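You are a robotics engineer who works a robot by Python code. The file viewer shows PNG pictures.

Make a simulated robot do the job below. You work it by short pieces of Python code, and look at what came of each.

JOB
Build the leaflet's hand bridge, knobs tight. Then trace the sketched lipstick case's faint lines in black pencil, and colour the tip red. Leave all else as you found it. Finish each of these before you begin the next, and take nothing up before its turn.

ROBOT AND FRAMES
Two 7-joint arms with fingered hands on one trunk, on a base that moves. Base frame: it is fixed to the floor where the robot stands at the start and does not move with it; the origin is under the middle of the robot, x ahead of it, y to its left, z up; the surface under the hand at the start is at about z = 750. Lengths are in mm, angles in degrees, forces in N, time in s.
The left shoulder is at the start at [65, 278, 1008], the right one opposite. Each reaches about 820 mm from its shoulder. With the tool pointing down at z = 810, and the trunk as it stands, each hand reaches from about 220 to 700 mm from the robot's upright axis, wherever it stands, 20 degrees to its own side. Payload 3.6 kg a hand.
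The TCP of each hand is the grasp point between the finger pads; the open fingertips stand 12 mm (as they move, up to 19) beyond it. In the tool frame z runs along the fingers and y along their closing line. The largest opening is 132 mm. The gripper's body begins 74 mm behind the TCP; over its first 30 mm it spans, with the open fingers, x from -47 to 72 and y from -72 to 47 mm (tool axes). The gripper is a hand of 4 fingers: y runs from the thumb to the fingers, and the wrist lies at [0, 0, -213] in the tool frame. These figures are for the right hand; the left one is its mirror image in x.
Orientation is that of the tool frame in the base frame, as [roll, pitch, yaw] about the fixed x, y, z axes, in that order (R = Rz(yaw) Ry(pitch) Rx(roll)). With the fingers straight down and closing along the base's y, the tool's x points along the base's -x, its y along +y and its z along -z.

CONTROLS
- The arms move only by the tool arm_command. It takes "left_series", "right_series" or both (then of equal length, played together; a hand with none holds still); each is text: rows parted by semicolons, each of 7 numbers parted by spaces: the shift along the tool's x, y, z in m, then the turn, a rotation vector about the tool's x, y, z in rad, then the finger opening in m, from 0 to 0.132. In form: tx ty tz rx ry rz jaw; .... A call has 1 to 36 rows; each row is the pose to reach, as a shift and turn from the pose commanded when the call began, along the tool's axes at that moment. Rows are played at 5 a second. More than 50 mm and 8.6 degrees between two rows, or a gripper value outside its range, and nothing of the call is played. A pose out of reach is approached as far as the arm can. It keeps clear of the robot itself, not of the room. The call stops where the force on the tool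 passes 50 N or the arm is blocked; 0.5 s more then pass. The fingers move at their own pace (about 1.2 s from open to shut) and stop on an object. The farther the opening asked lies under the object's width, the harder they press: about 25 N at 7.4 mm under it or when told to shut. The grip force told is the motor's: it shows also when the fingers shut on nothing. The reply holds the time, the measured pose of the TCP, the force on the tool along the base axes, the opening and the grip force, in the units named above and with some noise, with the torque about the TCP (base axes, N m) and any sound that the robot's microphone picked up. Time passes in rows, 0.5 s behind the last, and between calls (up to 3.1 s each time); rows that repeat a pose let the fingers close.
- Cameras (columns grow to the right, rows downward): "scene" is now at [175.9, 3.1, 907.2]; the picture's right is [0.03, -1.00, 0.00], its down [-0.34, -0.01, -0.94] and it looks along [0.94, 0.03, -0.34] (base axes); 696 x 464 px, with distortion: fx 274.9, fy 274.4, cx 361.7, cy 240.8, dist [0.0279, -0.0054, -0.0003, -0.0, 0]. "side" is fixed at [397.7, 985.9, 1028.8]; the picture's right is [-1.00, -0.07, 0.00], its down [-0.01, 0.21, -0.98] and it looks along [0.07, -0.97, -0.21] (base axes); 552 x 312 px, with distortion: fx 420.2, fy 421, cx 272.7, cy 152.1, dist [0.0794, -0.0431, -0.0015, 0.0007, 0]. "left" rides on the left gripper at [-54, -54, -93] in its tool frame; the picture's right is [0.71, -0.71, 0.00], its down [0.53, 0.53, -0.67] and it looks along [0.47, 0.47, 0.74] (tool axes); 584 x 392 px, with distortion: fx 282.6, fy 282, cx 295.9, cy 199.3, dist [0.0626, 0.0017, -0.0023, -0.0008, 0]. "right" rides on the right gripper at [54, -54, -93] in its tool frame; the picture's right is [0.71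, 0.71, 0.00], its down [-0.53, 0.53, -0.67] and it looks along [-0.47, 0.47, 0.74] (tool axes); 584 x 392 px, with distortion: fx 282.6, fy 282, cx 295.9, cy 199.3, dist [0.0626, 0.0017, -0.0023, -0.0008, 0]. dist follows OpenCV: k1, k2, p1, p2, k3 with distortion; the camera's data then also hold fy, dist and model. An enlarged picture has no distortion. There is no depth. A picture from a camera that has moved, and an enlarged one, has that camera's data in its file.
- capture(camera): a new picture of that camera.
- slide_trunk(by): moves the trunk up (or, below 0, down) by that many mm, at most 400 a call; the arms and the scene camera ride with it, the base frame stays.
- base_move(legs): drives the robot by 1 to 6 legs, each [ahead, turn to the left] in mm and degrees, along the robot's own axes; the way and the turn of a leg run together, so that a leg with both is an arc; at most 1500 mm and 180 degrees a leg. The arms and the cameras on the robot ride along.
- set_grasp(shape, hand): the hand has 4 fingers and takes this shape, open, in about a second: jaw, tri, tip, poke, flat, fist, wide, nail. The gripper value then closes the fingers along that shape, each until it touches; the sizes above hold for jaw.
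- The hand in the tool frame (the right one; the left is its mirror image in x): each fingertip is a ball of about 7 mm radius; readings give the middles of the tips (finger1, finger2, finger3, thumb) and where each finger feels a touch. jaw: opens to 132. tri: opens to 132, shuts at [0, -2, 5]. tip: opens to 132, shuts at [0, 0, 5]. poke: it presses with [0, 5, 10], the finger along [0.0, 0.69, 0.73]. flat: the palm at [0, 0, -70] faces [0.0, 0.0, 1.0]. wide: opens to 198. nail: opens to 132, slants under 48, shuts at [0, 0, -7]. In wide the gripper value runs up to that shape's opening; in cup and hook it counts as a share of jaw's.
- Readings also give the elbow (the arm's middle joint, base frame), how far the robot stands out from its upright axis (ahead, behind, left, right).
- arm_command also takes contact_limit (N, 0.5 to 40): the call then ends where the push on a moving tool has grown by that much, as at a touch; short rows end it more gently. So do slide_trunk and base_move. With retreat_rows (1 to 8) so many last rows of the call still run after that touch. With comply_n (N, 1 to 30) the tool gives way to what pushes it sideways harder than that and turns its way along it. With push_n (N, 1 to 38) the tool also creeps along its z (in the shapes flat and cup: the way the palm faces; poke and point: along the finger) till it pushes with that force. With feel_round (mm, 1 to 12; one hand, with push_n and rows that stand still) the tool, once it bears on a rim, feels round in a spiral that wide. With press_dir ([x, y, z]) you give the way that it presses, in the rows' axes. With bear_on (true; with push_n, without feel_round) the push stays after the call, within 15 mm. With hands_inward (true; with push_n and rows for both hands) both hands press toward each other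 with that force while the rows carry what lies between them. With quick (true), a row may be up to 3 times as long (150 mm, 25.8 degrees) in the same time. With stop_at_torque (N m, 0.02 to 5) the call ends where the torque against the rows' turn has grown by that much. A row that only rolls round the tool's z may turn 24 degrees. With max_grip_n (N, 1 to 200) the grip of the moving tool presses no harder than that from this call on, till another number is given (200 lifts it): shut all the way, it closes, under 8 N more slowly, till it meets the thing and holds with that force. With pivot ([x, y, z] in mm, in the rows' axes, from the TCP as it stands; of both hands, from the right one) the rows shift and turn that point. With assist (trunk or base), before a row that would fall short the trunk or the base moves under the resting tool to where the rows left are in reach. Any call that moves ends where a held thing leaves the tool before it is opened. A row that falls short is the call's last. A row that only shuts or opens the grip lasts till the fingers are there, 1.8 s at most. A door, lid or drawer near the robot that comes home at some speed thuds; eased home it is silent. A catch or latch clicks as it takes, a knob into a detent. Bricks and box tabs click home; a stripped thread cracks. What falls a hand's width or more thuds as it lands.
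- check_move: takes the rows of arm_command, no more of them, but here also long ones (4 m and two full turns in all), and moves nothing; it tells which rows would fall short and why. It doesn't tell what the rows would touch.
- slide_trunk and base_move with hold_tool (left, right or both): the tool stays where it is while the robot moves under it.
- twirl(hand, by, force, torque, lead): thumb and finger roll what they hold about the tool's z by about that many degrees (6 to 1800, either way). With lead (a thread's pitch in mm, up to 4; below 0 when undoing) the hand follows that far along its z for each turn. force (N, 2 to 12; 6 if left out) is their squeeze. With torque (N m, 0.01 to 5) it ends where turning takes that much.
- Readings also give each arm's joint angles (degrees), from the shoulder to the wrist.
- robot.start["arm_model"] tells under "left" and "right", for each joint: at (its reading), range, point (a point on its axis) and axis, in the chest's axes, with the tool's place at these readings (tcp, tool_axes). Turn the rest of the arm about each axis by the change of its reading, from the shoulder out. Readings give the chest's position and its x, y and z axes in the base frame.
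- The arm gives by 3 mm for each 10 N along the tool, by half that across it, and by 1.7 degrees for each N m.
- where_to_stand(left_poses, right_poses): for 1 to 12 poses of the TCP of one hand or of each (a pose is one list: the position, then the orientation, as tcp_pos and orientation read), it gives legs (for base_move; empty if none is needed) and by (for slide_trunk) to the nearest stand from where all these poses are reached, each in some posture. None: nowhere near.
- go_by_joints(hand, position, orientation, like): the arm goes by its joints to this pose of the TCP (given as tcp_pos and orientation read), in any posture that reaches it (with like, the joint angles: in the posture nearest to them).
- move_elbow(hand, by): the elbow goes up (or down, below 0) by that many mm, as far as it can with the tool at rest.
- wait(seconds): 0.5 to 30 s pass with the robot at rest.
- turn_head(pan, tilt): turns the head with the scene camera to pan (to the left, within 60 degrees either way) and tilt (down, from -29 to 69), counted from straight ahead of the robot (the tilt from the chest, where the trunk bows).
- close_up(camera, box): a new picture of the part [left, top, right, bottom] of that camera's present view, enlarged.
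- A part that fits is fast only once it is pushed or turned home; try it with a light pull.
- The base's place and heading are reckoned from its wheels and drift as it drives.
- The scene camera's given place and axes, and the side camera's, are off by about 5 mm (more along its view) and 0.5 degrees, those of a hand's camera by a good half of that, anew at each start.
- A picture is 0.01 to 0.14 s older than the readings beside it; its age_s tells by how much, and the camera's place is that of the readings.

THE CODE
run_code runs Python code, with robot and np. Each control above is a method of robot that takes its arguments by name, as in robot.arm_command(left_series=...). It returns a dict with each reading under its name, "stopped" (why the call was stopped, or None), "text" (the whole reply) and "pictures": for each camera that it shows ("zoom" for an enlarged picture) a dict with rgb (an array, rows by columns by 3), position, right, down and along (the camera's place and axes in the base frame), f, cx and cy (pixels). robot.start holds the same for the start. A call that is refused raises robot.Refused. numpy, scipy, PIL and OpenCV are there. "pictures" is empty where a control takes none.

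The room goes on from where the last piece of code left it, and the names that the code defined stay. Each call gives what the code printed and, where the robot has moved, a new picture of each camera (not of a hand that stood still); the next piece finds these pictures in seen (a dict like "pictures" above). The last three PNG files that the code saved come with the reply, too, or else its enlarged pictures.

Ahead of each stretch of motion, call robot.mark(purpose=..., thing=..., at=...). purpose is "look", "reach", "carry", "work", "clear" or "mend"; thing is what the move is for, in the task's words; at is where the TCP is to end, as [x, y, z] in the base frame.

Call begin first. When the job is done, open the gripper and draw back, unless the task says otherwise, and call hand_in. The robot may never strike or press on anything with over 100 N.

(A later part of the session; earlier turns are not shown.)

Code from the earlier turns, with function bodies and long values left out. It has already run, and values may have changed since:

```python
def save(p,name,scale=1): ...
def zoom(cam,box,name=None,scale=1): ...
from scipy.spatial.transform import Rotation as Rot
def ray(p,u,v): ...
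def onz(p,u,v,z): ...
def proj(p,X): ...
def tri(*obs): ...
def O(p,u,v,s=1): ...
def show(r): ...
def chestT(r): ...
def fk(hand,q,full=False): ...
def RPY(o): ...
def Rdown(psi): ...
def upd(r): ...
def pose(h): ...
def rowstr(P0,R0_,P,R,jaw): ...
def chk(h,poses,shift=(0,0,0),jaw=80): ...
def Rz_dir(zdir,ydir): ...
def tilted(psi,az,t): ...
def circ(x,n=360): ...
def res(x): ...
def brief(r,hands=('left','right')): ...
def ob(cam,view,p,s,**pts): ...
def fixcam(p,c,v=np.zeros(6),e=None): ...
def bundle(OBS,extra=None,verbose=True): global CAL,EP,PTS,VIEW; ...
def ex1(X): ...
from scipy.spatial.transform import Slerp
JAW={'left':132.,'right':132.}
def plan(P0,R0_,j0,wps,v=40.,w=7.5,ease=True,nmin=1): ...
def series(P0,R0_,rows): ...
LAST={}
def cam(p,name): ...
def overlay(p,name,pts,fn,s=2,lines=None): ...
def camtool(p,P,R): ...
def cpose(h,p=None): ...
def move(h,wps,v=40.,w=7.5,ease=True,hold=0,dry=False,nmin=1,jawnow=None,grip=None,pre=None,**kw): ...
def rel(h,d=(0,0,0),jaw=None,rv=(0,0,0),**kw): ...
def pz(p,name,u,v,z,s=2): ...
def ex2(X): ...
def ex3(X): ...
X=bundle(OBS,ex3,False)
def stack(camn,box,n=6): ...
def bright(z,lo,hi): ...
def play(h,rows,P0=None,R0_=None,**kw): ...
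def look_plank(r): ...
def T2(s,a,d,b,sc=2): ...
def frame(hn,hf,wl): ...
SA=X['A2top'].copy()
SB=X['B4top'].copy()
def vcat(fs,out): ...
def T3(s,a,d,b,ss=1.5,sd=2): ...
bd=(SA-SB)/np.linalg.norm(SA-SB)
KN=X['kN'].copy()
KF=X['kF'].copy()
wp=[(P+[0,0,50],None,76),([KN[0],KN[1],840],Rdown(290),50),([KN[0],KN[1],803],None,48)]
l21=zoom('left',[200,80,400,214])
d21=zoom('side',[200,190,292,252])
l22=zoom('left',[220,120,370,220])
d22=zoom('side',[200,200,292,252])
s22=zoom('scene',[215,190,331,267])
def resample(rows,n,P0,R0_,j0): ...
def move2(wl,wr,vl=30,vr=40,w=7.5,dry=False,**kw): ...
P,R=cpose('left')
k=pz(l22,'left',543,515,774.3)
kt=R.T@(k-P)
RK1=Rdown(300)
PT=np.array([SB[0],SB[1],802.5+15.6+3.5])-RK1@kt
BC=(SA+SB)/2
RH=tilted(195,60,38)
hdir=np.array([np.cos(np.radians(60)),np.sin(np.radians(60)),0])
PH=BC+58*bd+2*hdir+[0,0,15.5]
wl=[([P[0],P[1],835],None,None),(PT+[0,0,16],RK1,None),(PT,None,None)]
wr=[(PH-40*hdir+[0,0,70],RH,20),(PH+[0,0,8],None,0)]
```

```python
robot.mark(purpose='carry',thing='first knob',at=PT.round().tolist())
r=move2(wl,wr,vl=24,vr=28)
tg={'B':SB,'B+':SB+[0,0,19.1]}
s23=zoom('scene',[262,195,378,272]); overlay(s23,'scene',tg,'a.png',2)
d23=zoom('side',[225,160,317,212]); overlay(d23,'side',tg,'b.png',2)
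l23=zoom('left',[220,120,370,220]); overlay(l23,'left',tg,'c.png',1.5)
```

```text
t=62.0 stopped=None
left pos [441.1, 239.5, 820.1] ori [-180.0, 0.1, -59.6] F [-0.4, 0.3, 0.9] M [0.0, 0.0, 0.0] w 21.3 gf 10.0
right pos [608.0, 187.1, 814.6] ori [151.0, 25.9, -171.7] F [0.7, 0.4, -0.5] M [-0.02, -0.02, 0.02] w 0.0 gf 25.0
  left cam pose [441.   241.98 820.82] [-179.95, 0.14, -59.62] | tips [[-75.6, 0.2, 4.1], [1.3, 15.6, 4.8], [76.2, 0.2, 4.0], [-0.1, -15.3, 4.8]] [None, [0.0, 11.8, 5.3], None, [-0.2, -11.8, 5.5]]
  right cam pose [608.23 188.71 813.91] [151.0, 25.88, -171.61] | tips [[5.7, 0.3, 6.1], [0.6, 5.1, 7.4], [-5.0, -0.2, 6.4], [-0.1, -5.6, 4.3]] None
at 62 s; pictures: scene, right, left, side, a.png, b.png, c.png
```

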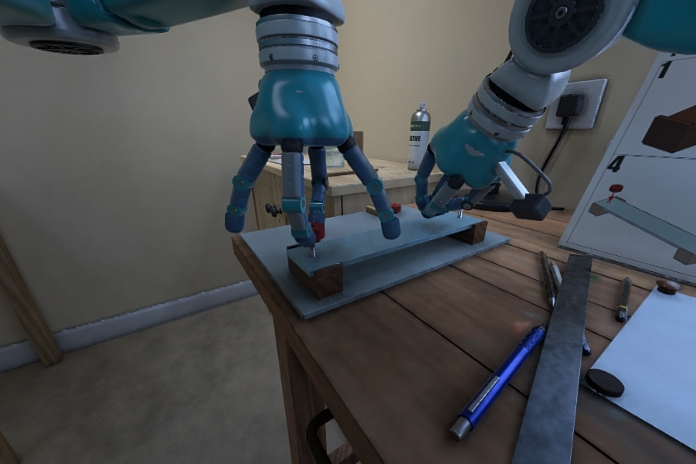

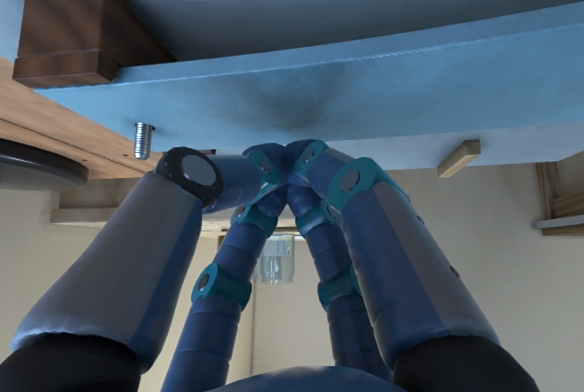

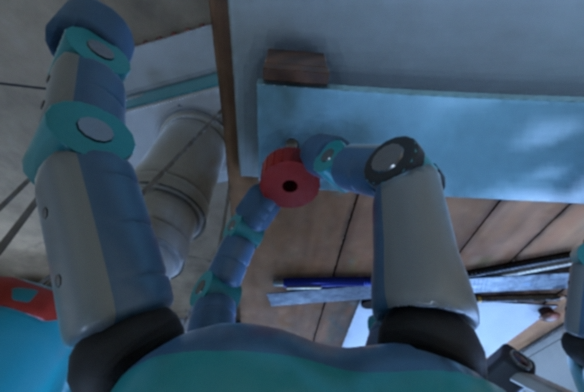

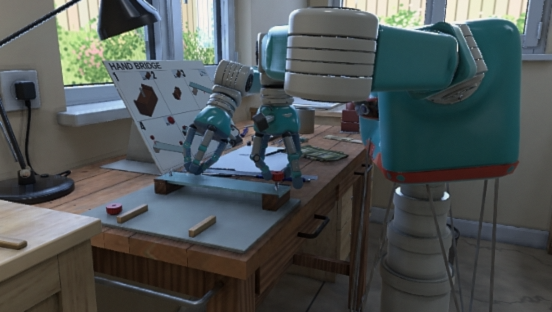

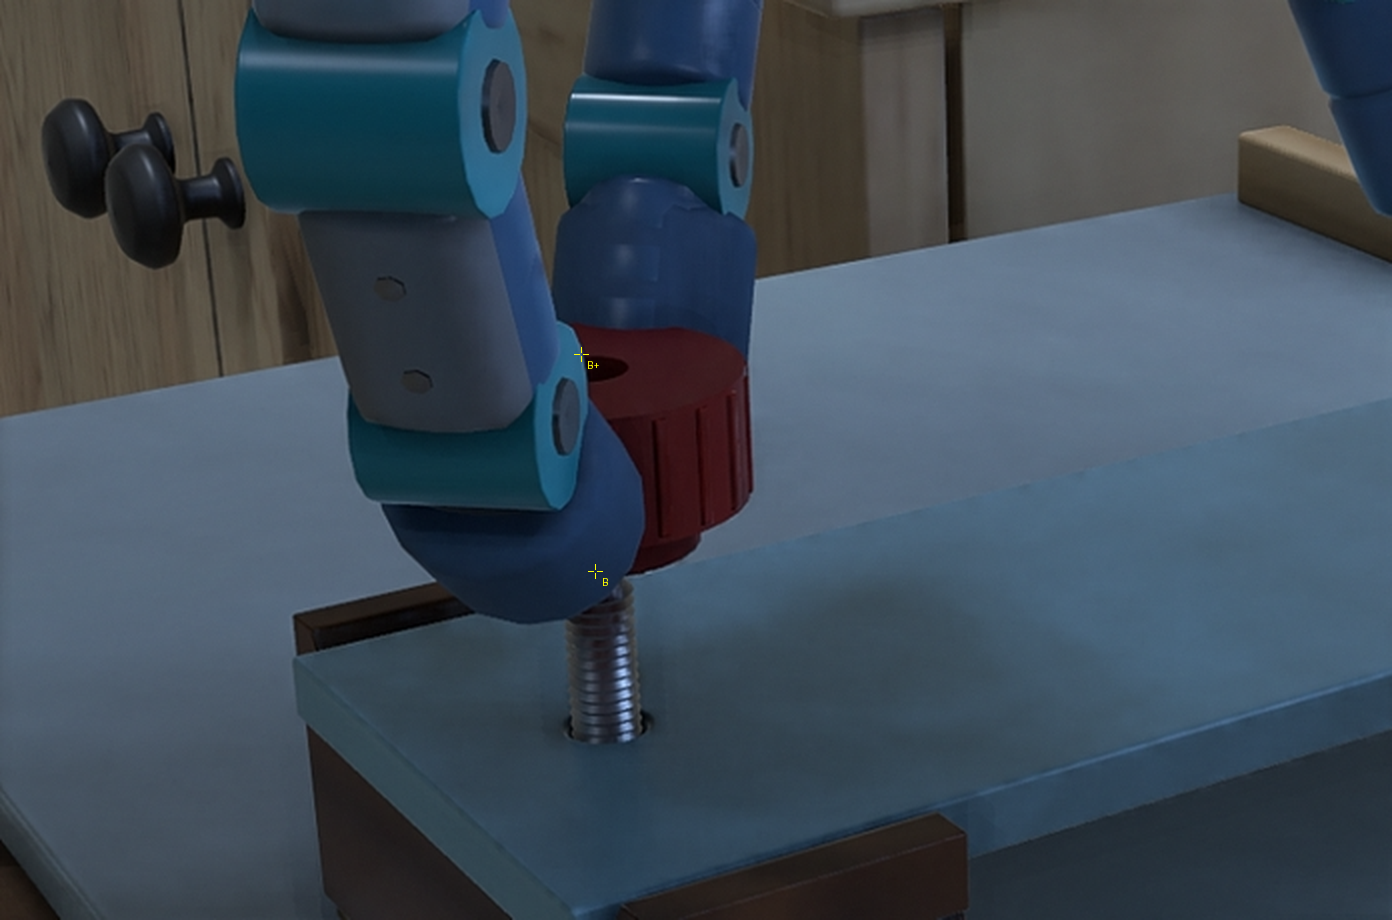

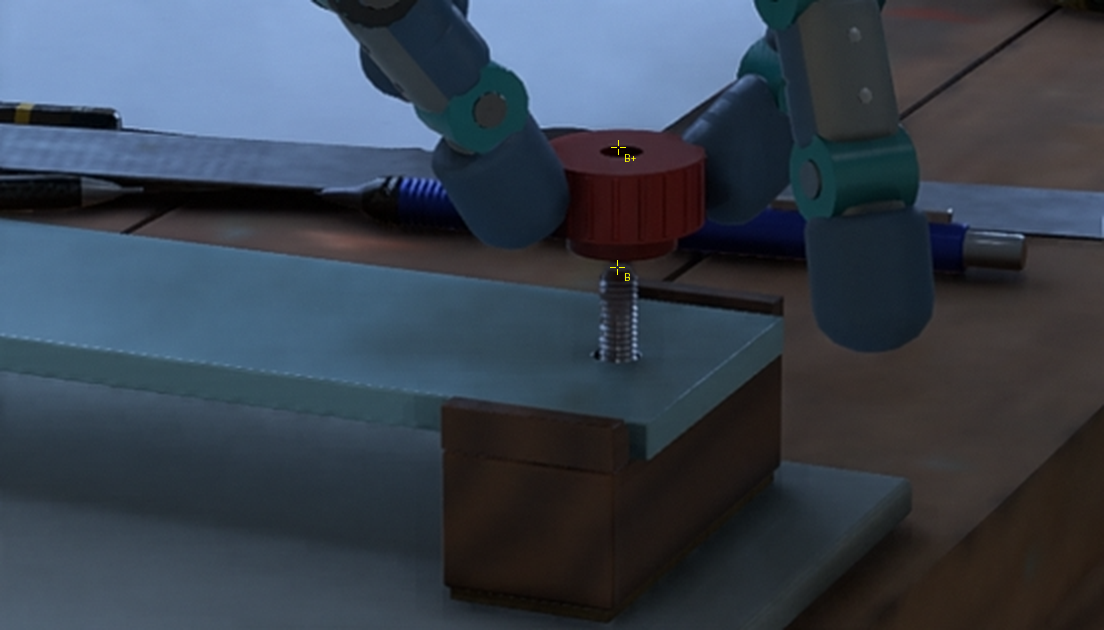

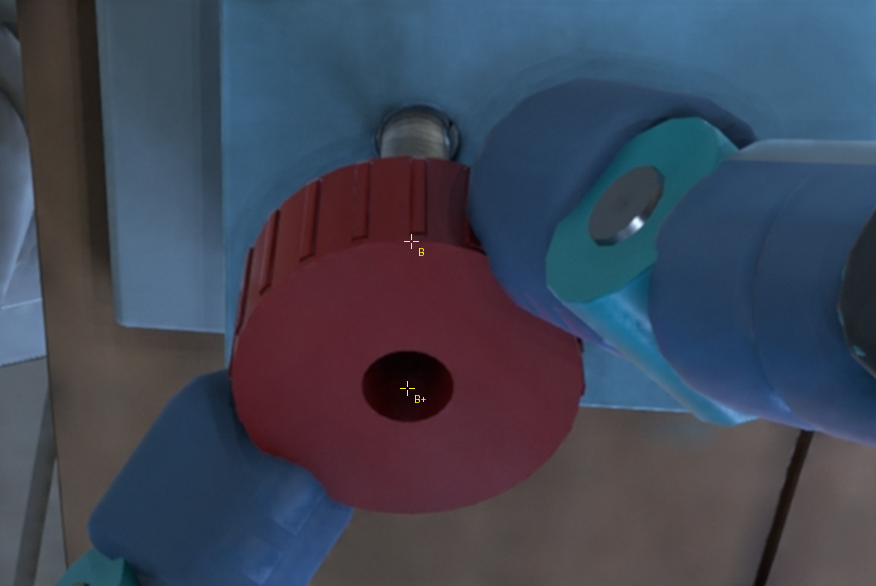

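```python
Pr,Rr=cpose('right')
robot.mark(purpose='work',thing='hold the hand bridge down',at=PH.round().tolist())
pd=(Rr.T@np.array([0,0,-1.])).round(4).tolist()
r=play('right',[(Pr+[0,0,-4],Rr,0)]+[(Pr+[0,0,-8],Rr,0)]*6,push_n=10,press_dir=pd,bear_on=True)
print(r['text'][:300])
s23=zoom('scene',[262,195,378,272]); overlay(s23,'scene',tg,'a.png',2)
d23=zoom('side',[225,160,317,212]); overlay(d23,'side',tg,'b.png',2)
l23=zoom('left',[220,120,370,220]); overlay(l23,'left',tg,'c.png',1.5)
```

```text
t=63.6 stopped=None
right pos [608.2, 188.5, 801.4] ori [150.8, 26.2, -171.7] F [-0.4, -1.0, 9.1] M [0.01, -0.03, 0.01] w 0.0 gf 25.1
  cam pose [607.18 188.06 802.09] [150.67, 26.28, -171.86] | tips [[5.7, 0.3, 6.1], [-0.9, 5.8, 7.2], [-5.0, -0.2, 6.4], [-0.1, -5.6, 4.3]] {'left_touch': [None, [0.4, 11.6, 5.2], None, [0.6, -11.6, 4.7]]}
clock: 63.6
left_tcp_pos: [439.7, 240.6, 820.9]
left_orientation: [-179.9, 0.1, -59.6]
left_ft_force: [-0.1, -0.3, -0.3]
left_mean force: [-0.12, -0.03, -0.06]
left_moment: [-0.02, 0.02, -0.03]
left_gripper_width: 21.3
left_gripper_force: 10.1
left_shape: tip
left_fingertips: [[-75.6, 0.2, 4.1], [1.
at 64 s; pictures: scene, right, side, a.png, b.png, c.png
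```

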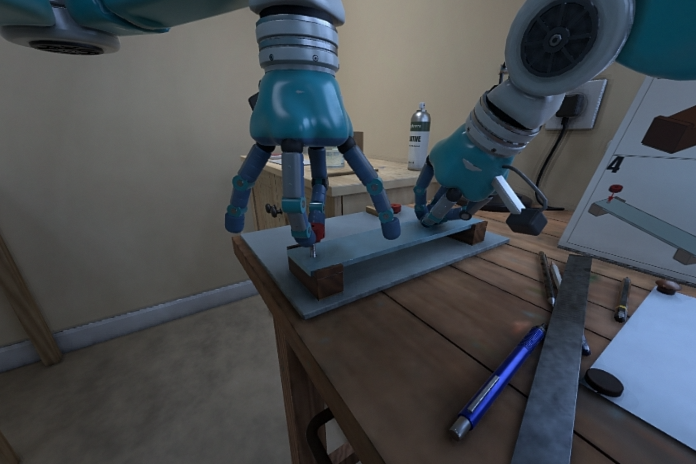

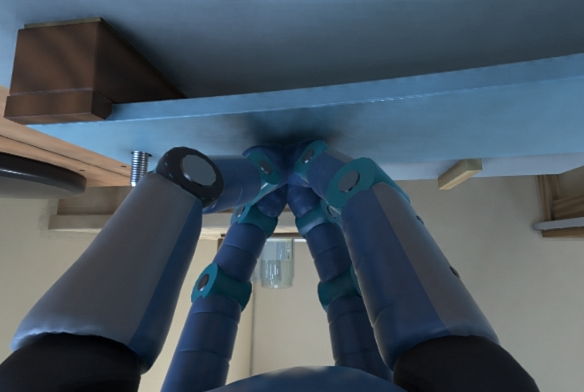

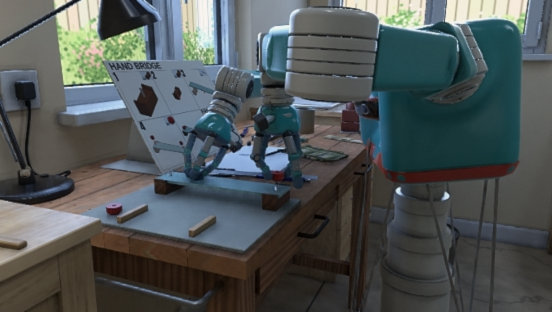

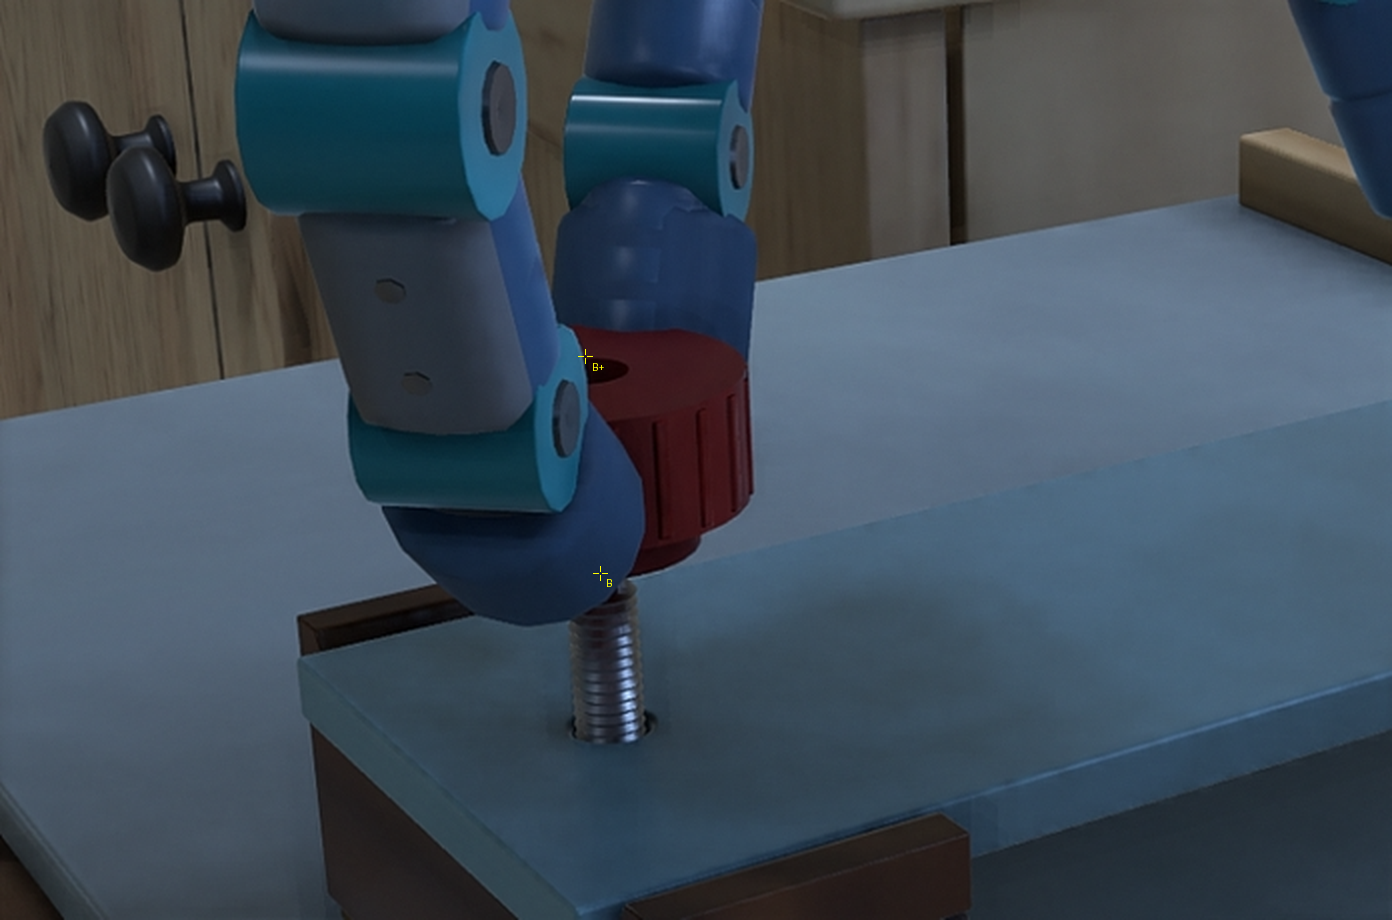

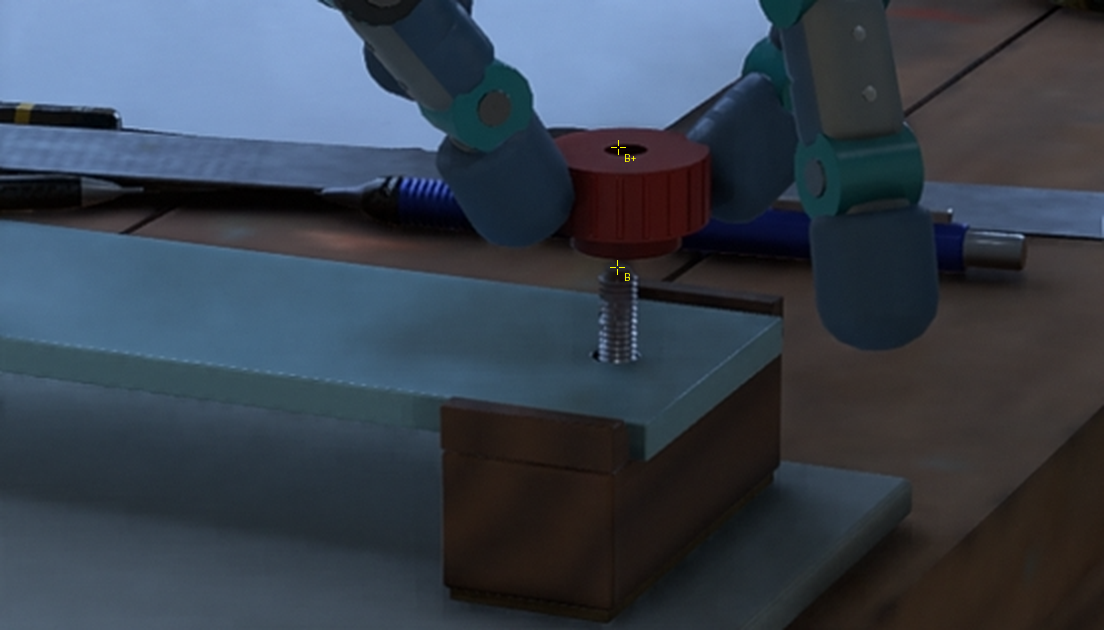

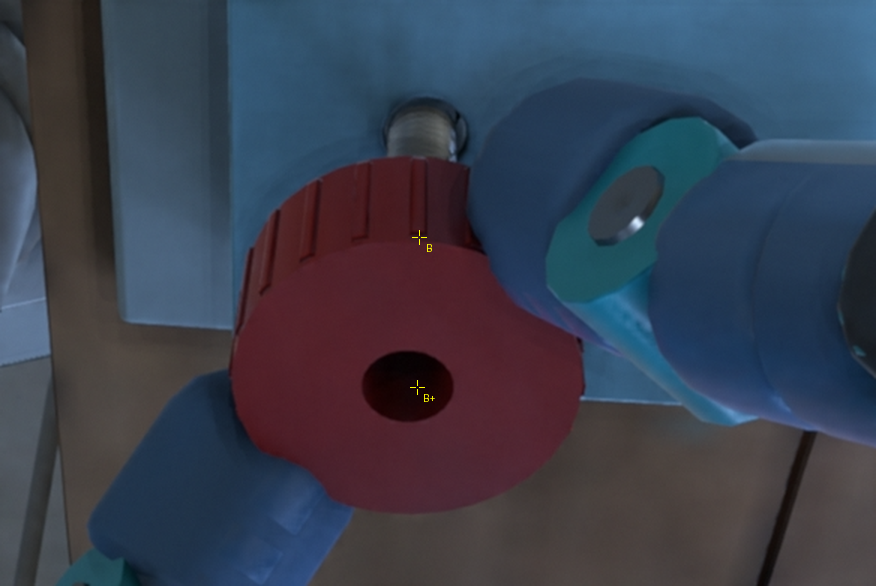

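```python
kh,e1=T3(s23,(589,370),d23,(625.5,150),2,2); sb,e2=T3(s23,(609,733),d23,(619,356),2,2)
kl=pz(l23,'left',408,386,kh[2],1.5); sl_=pz(l23,'left',423,130,788.5,1.5)
print(kh,sb,e1,e2,sb-kh,'left cam',sl_-kl)
corr=((sb-kh)+(sl_-kl))/2; corr[2]=0; print(corr)
P,R=cpose('left')
robot.mark(purpose='carry',thing='first knob',at=(P+corr-[0,0,4]).round().tolist())
r=play('left',[(P+corr,R,0),(P+corr-[0,0,1.5],R,0),(P+corr-[0,0,3],R,0)]+[(P+corr-[0,0,4],R,0)]*5,push_n=3)
print(r['left_mean force'],r['right_ft_force'])
s24=zoom('scene',[262,195,378,272]); overlay(s24,'scene',tg,'a.png',1.5)
d24=zoom('side',[225,160,317,212]); overlay(d24,'side',tg,'b.png',2)
l24=zoom('left',[220,120,370,220]); overlay(l24,'left',tg,'c.png',1.5)
```

```text
[439.78 240.68 820.96] [440.5  241.74 788.04] [0.1, 0.1] [0.1, 0.1] [  0.72   1.07 -32.92] left cam [  1.27   1.72 -32.46]
[0.99 1.39 0.  ]
t=65.5 stopped=None
left pos [440.1, 241.4, 807.7] ori [-179.9, 0.1, -59.6] F [-0.2, 0.7, 0.9] M [-0.04, -0.01, -0.01] w 21.3 gf 9.8
  cam pose [440.97 242.07 807.59] [179.97, -0.06, -59.76] | tips [[-75.6, 0.2, 4.1], [1.3, 15.6, 4.8], [76.2, 0.2, 4.0], [-0.1, -15.3, 4.8]] {'left_touch': [None, [0.1, 12.5, 5.0], None, [0.4, -11.6, 5.4]]}
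[-0.1, -0.13, -0.08] [-0.5, -0.5, 8.0]
at 66 s; pictures: scene, left, side, a.png, b.png, c.png
```

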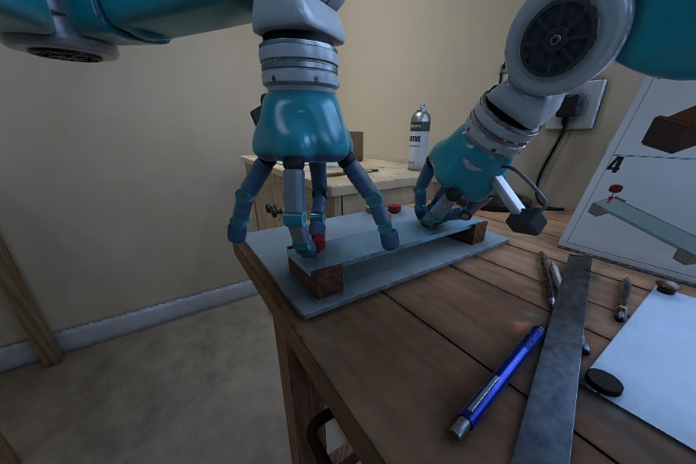

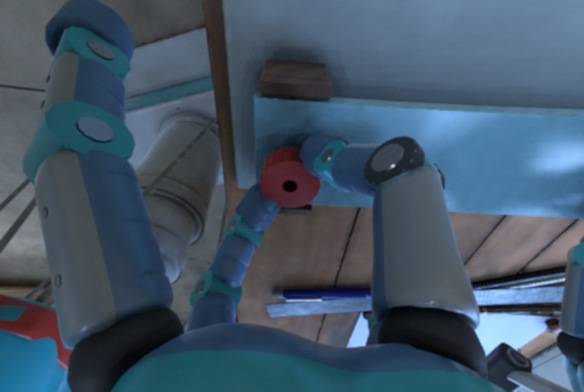

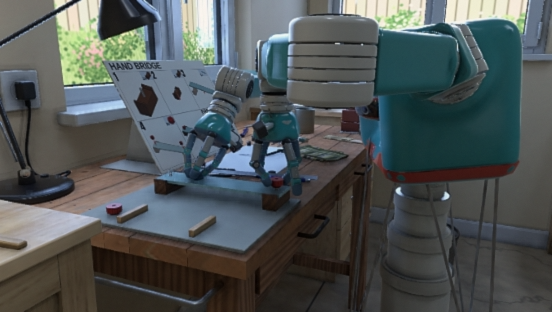

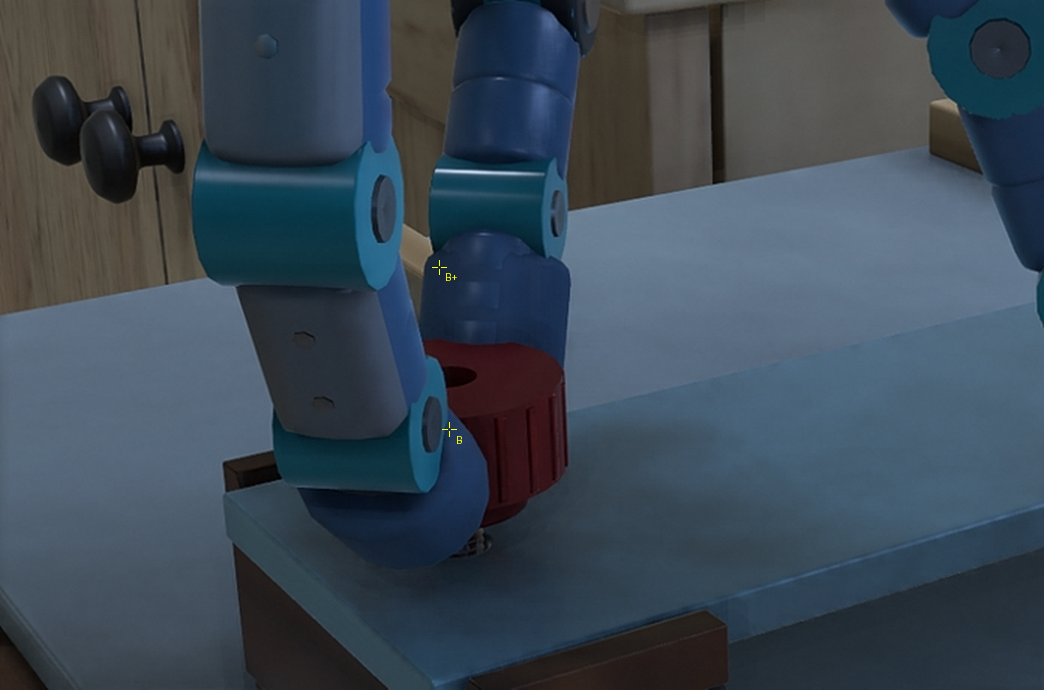

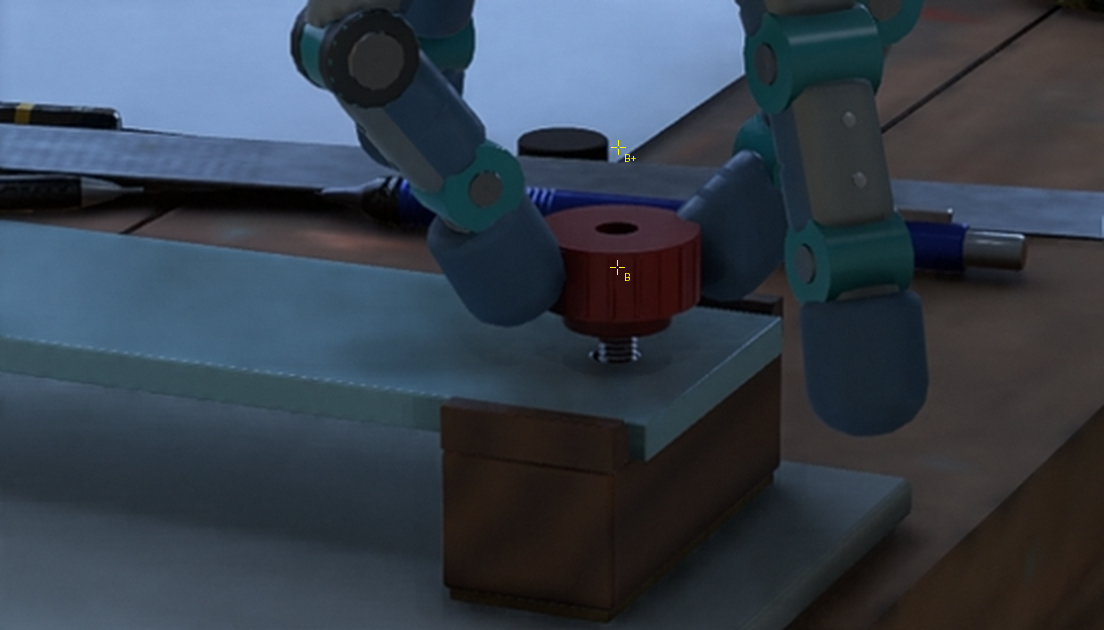

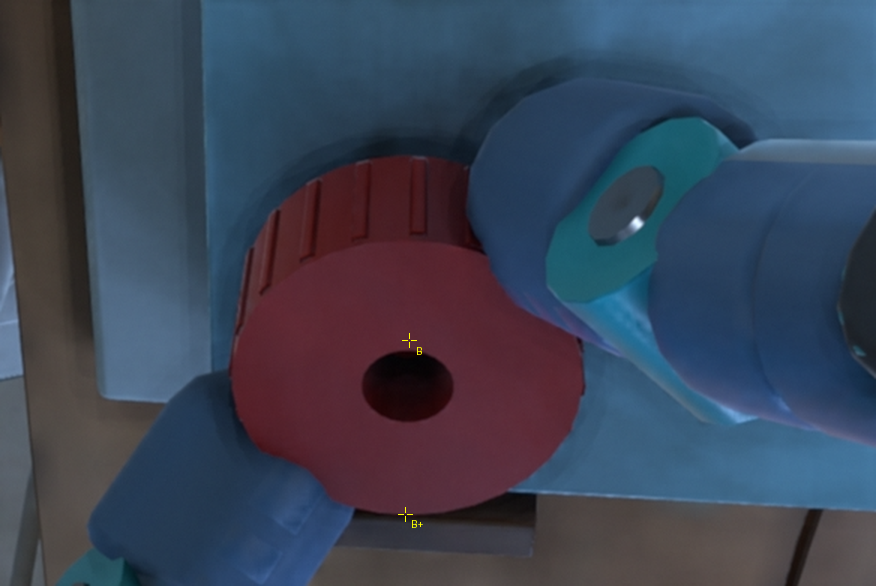

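```python
P,R=cpose('left')
robot.mark(purpose='work',thing='first knob',at=[441,242,804])
r=play('left',[(P,R,0)]*5,push_n=3)
print(r['left_mean force'],r['right_ft_force'])
d24=zoom('side',[225,160,317,212]); overlay(d24,'side',tg,'b.png',2)
```

```text
t=66.7 stopped=None
left pos [441.1, 242.3, 805.9] ori [-179.9, 0.1, -59.6] F [0.1, 0.0, 3.0] M [0.0, 0.0, 0.01] w 21.3 gf 9.8
  cam pose [440.81 241.91 806.63] [-179.9, -0.02, -59.68] | tips [[-75.6, 0.2, 4.1], [1.3, 15.6, 4.8], [76.2, 0.2, 4.0], [-0.1, -15.3, 4.8]] {'left_touch': [None, [0.1, 11.3, 5.2], None, [0.0, -12.4, 4.5]]}
[0.01, -0.16, 1.52] [0.1, 0.5, 10.3]
at 67 s; pictures: scene, side, b.png
```

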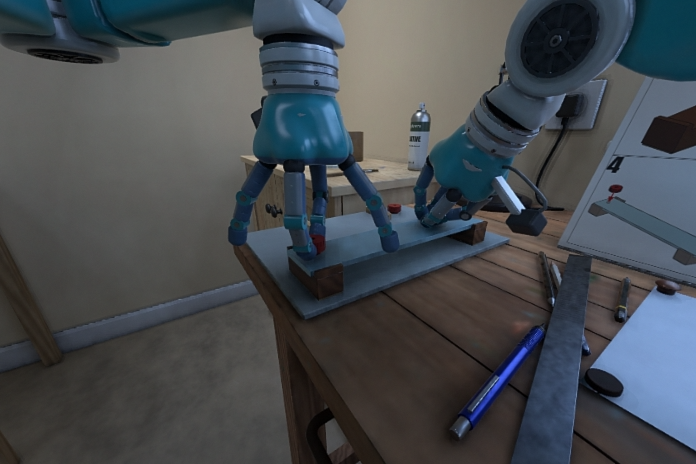

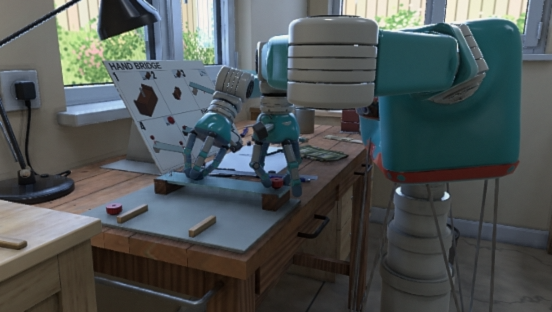

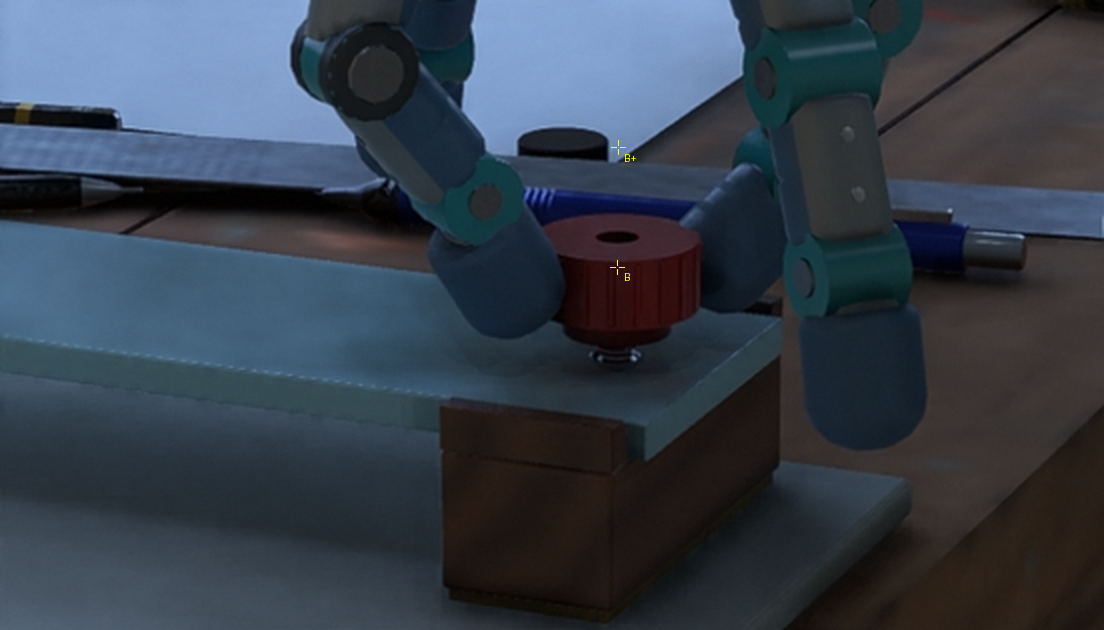

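```python
r=upd(robot.twirl(hand='left',by=360,force=8,torque=0.15,lead=1.0)); print(r['text'])
d24=zoom('side',[225,160,317,212]); overlay(d24,'side',tg,'b.png',2)
```

```text
clock: 85.5
left_tcp_pos: [441.2, 242.0, 804.8]
left_orientation: [-179.8, -0.1, 120.1]
left_ft_force: [0.6, -1.4, 0.5]
left_mean force: [-0.13, 0.34, -0.14]
left_moment: [0.01, 0.0, 0.01]
left_gripper_width: 28.8
left_gripper_force: 0.0
left_shape: tip
left_fingertips: [[-96.3, 0.4, -8.1], [-0.2, 21.7, 5.3], [95.5, -0.3, -9.2], [0.2, -22.8, 6.3]]
left_joint angles: [63.0, 67.8, -50.0, 136.7, -91.6, 96.8, -69.3]
left_elbow: [364.7, 520.7, 985.7]
right_tcp_pos: [608.1, 188.5, 801.3]
right_orientation: [150.6, 26.1, -171.8]
right_ft_force: [0.1, -0.3, 10.1]
right_mean force: [-0.01, -0.28, 10.17]
right_still pressing with: 10
right_moment: [0.07, -0.02, -0.01]
right_gripper_width: 0.0
right_gripper_force: 24.8
right_shape: jaw
right_fingertips: [[5.7, 0.3, 6.1], [-0.9, 5.8, 7.2], [-5.0, -0.2, 6.4], [-0.1, -5.6, 4.3]]
right_joint angles: [86.6, 8.0, -68.1, 74.3, 61.2, -57.1, -19.6]
right_elbow: [469.1, -209.1, 961.8]
trunk travel left (down, up): [-284.0, 392.0]
robot x, y, heading: [105.8, 0.9, -0.4]
stands out: [530.0, 253.0, 586.0, 351.0]
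chest position: [129.2, -1.6, 1008.9]
chest axes: [[0.9944, -0.0011, -0.1056], [0.0011, 1.0, 0.0002], [0.1056, -0.0003, 0.9944]]
head pan, tilt: [35.9, 22.1]
fingers rolled: 360.0
strokes: 3
at 86 s; pictures: scene, left, side, b.png
```

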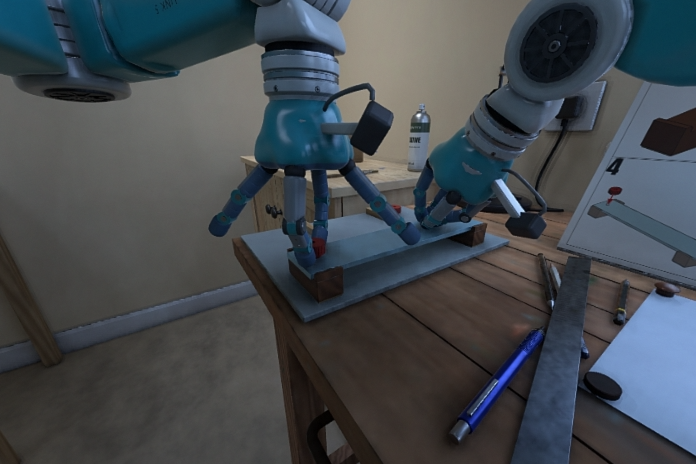

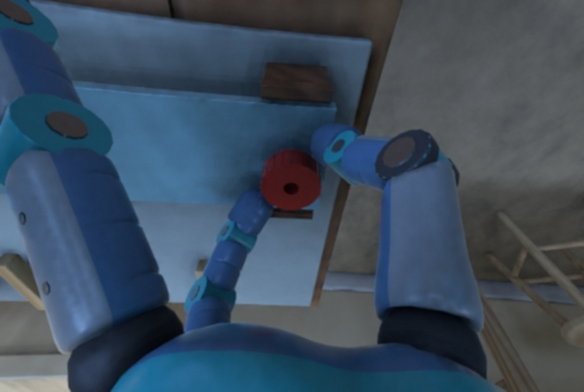

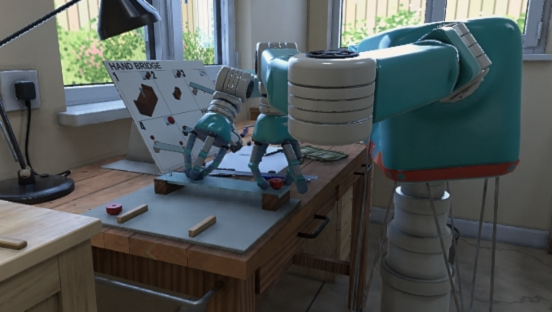

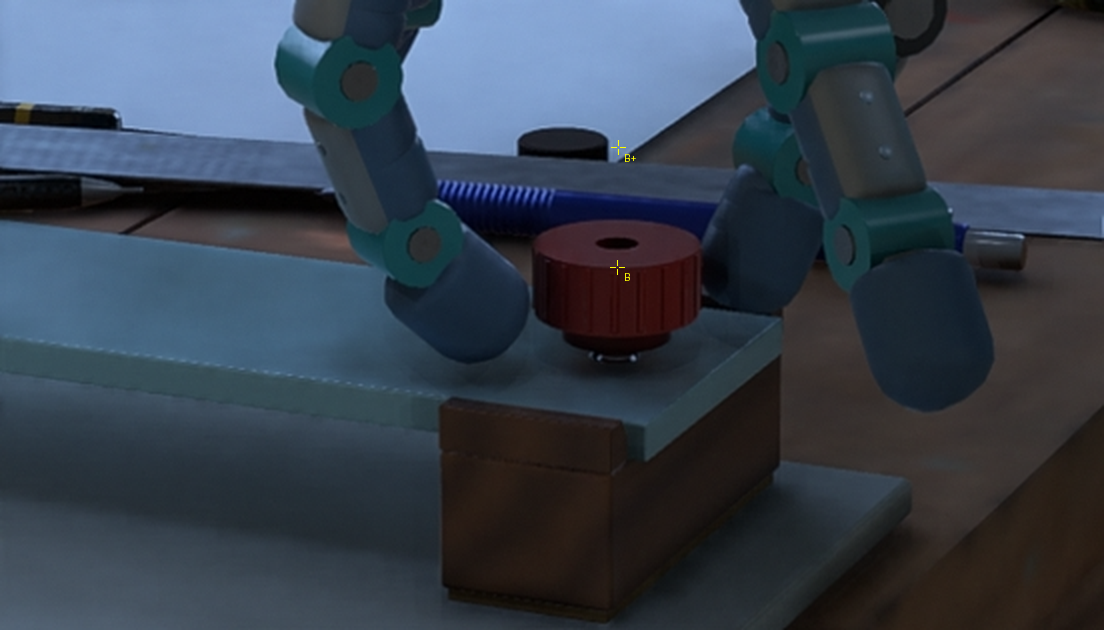

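```python
r=upd(robot.twirl(hand='left',by=1080,force=12,torque=0.2,lead=1.0)); print(r['text'])
d24=zoom('side',[225,160,317,212]); overlay(d24,'side',tg,'b.png',2)
```

```text
clock: 146.2
left_tcp_pos: [443.2, 241.8, 799.8]
left_orientation: [-179.6, -0.2, 39.8]
left_ft_force: [-0.1, -0.3, 0.2]
left_mean force: [0.1, 0.39, 0.15]
left_moment: [-0.05, 0.01, 0.02]
left_gripper_width: 27.2
left_gripper_force: 0.1
left_shape: tip
left_fingertips: [[-77.7, 0.2, 4.1], [0.2, 17.9, 4.1], [77.2, 0.5, 3.4], [-1.1, -19.2, 5.0]]
left_touch: [-, [-3.2, 16.8, 12.2], -, -]
left_joint angles: [59.5, 65.3, -46.7, 136.4, -93.6, 100.1, -149.8]
left_elbow: [366.0, 518.2, 967.8]
right_tcp_pos: [608.1, 188.6, 801.3]
right_orientation: [150.6, 26.1, -171.8]
right_ft_force: [0.3, 0.4, 10.4]
right_mean force: [0.13, -0.33, 10.07]
right_still pressing with: 10
right_moment: [0.02, -0.04, -0.02]
right_gripper_width: 0.0
right_gripper_force: 25.0
right_shape: jaw
right_fingertips: [[5.7, 0.3, 6.1], [-0.9, 5.8, 7.2], [-5.0, -0.2, 6.4], [-0.1, -5.6, 4.3]]
right_joint angles: [86.6, 8.0, -68.1, 74.3, 61.2, -57.1, -19.6]
right_elbow: [469.1, -209.1, 961.8]
trunk travel left (down, up): [-287.0, 389.0]
robot x, y, heading: [105.8, 0.9, -0.4]
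stands out: [530.0, 253.0, 585.0, 351.0]
chest position: [129.2, -1.6, 1008.9]
chest axes: [[0.9944, -0.0011, -0.1056], [0.0011, 1.0, 0.0002], [0.1056, -0.0003, 0.9944]]
head pan, tilt: [35.9, 22.1]
fingers rolled: 980.0
strokes: 6
at 146 s; pictures: scene, left, side, b.png
```

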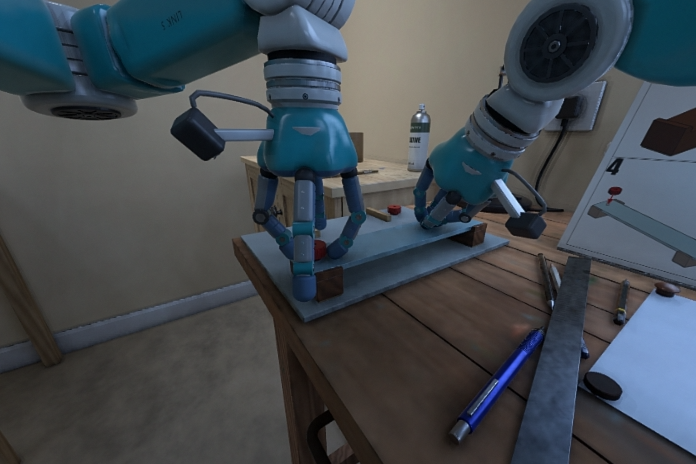

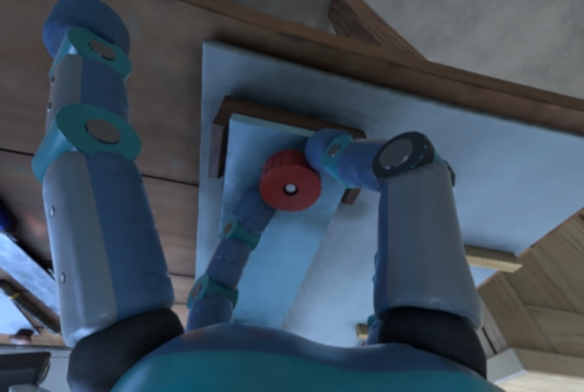

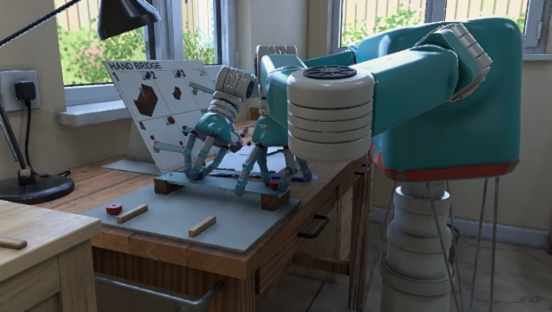

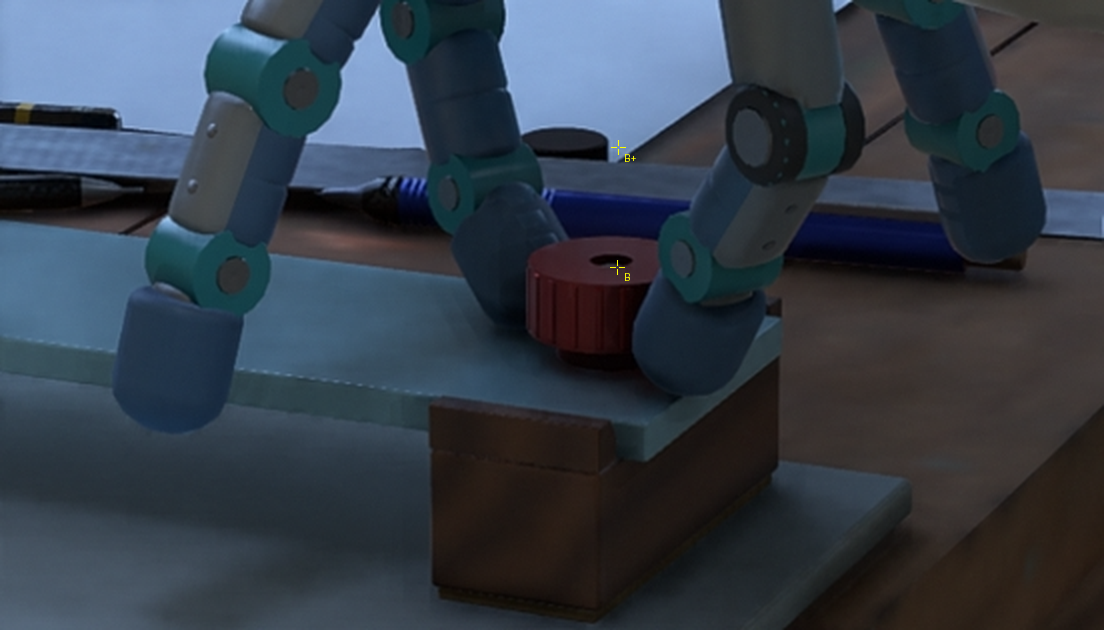

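```python
print(r['stopped'],{k:v for k,v in r.items() if k not in('text','pictures') and not k.startswith(('left','right','chest'))})
l25=zoom('left',[190,80,400,221],'a.png',2)
s25=zoom('scene',[262,210,378,300],'b.png',1.5)
r25=zoom('right',[0,0,300,200],'c.png',1.5)
```

```text
None {'stopped': None, 'clock': 146.2, 'trunk travel left (down, up)': [-287.0, 389.0], 'robot x, y, heading': [105.8, 0.9, -0.4], 'stands out': [530.0, 253.0, 585.0, 351.0], 'head pan, tilt': [35.9, 22.1], 'fingers rolled': 980.0, 'strokes': 6}
at 146 s; pictures: a.png, b.png, c.png
```

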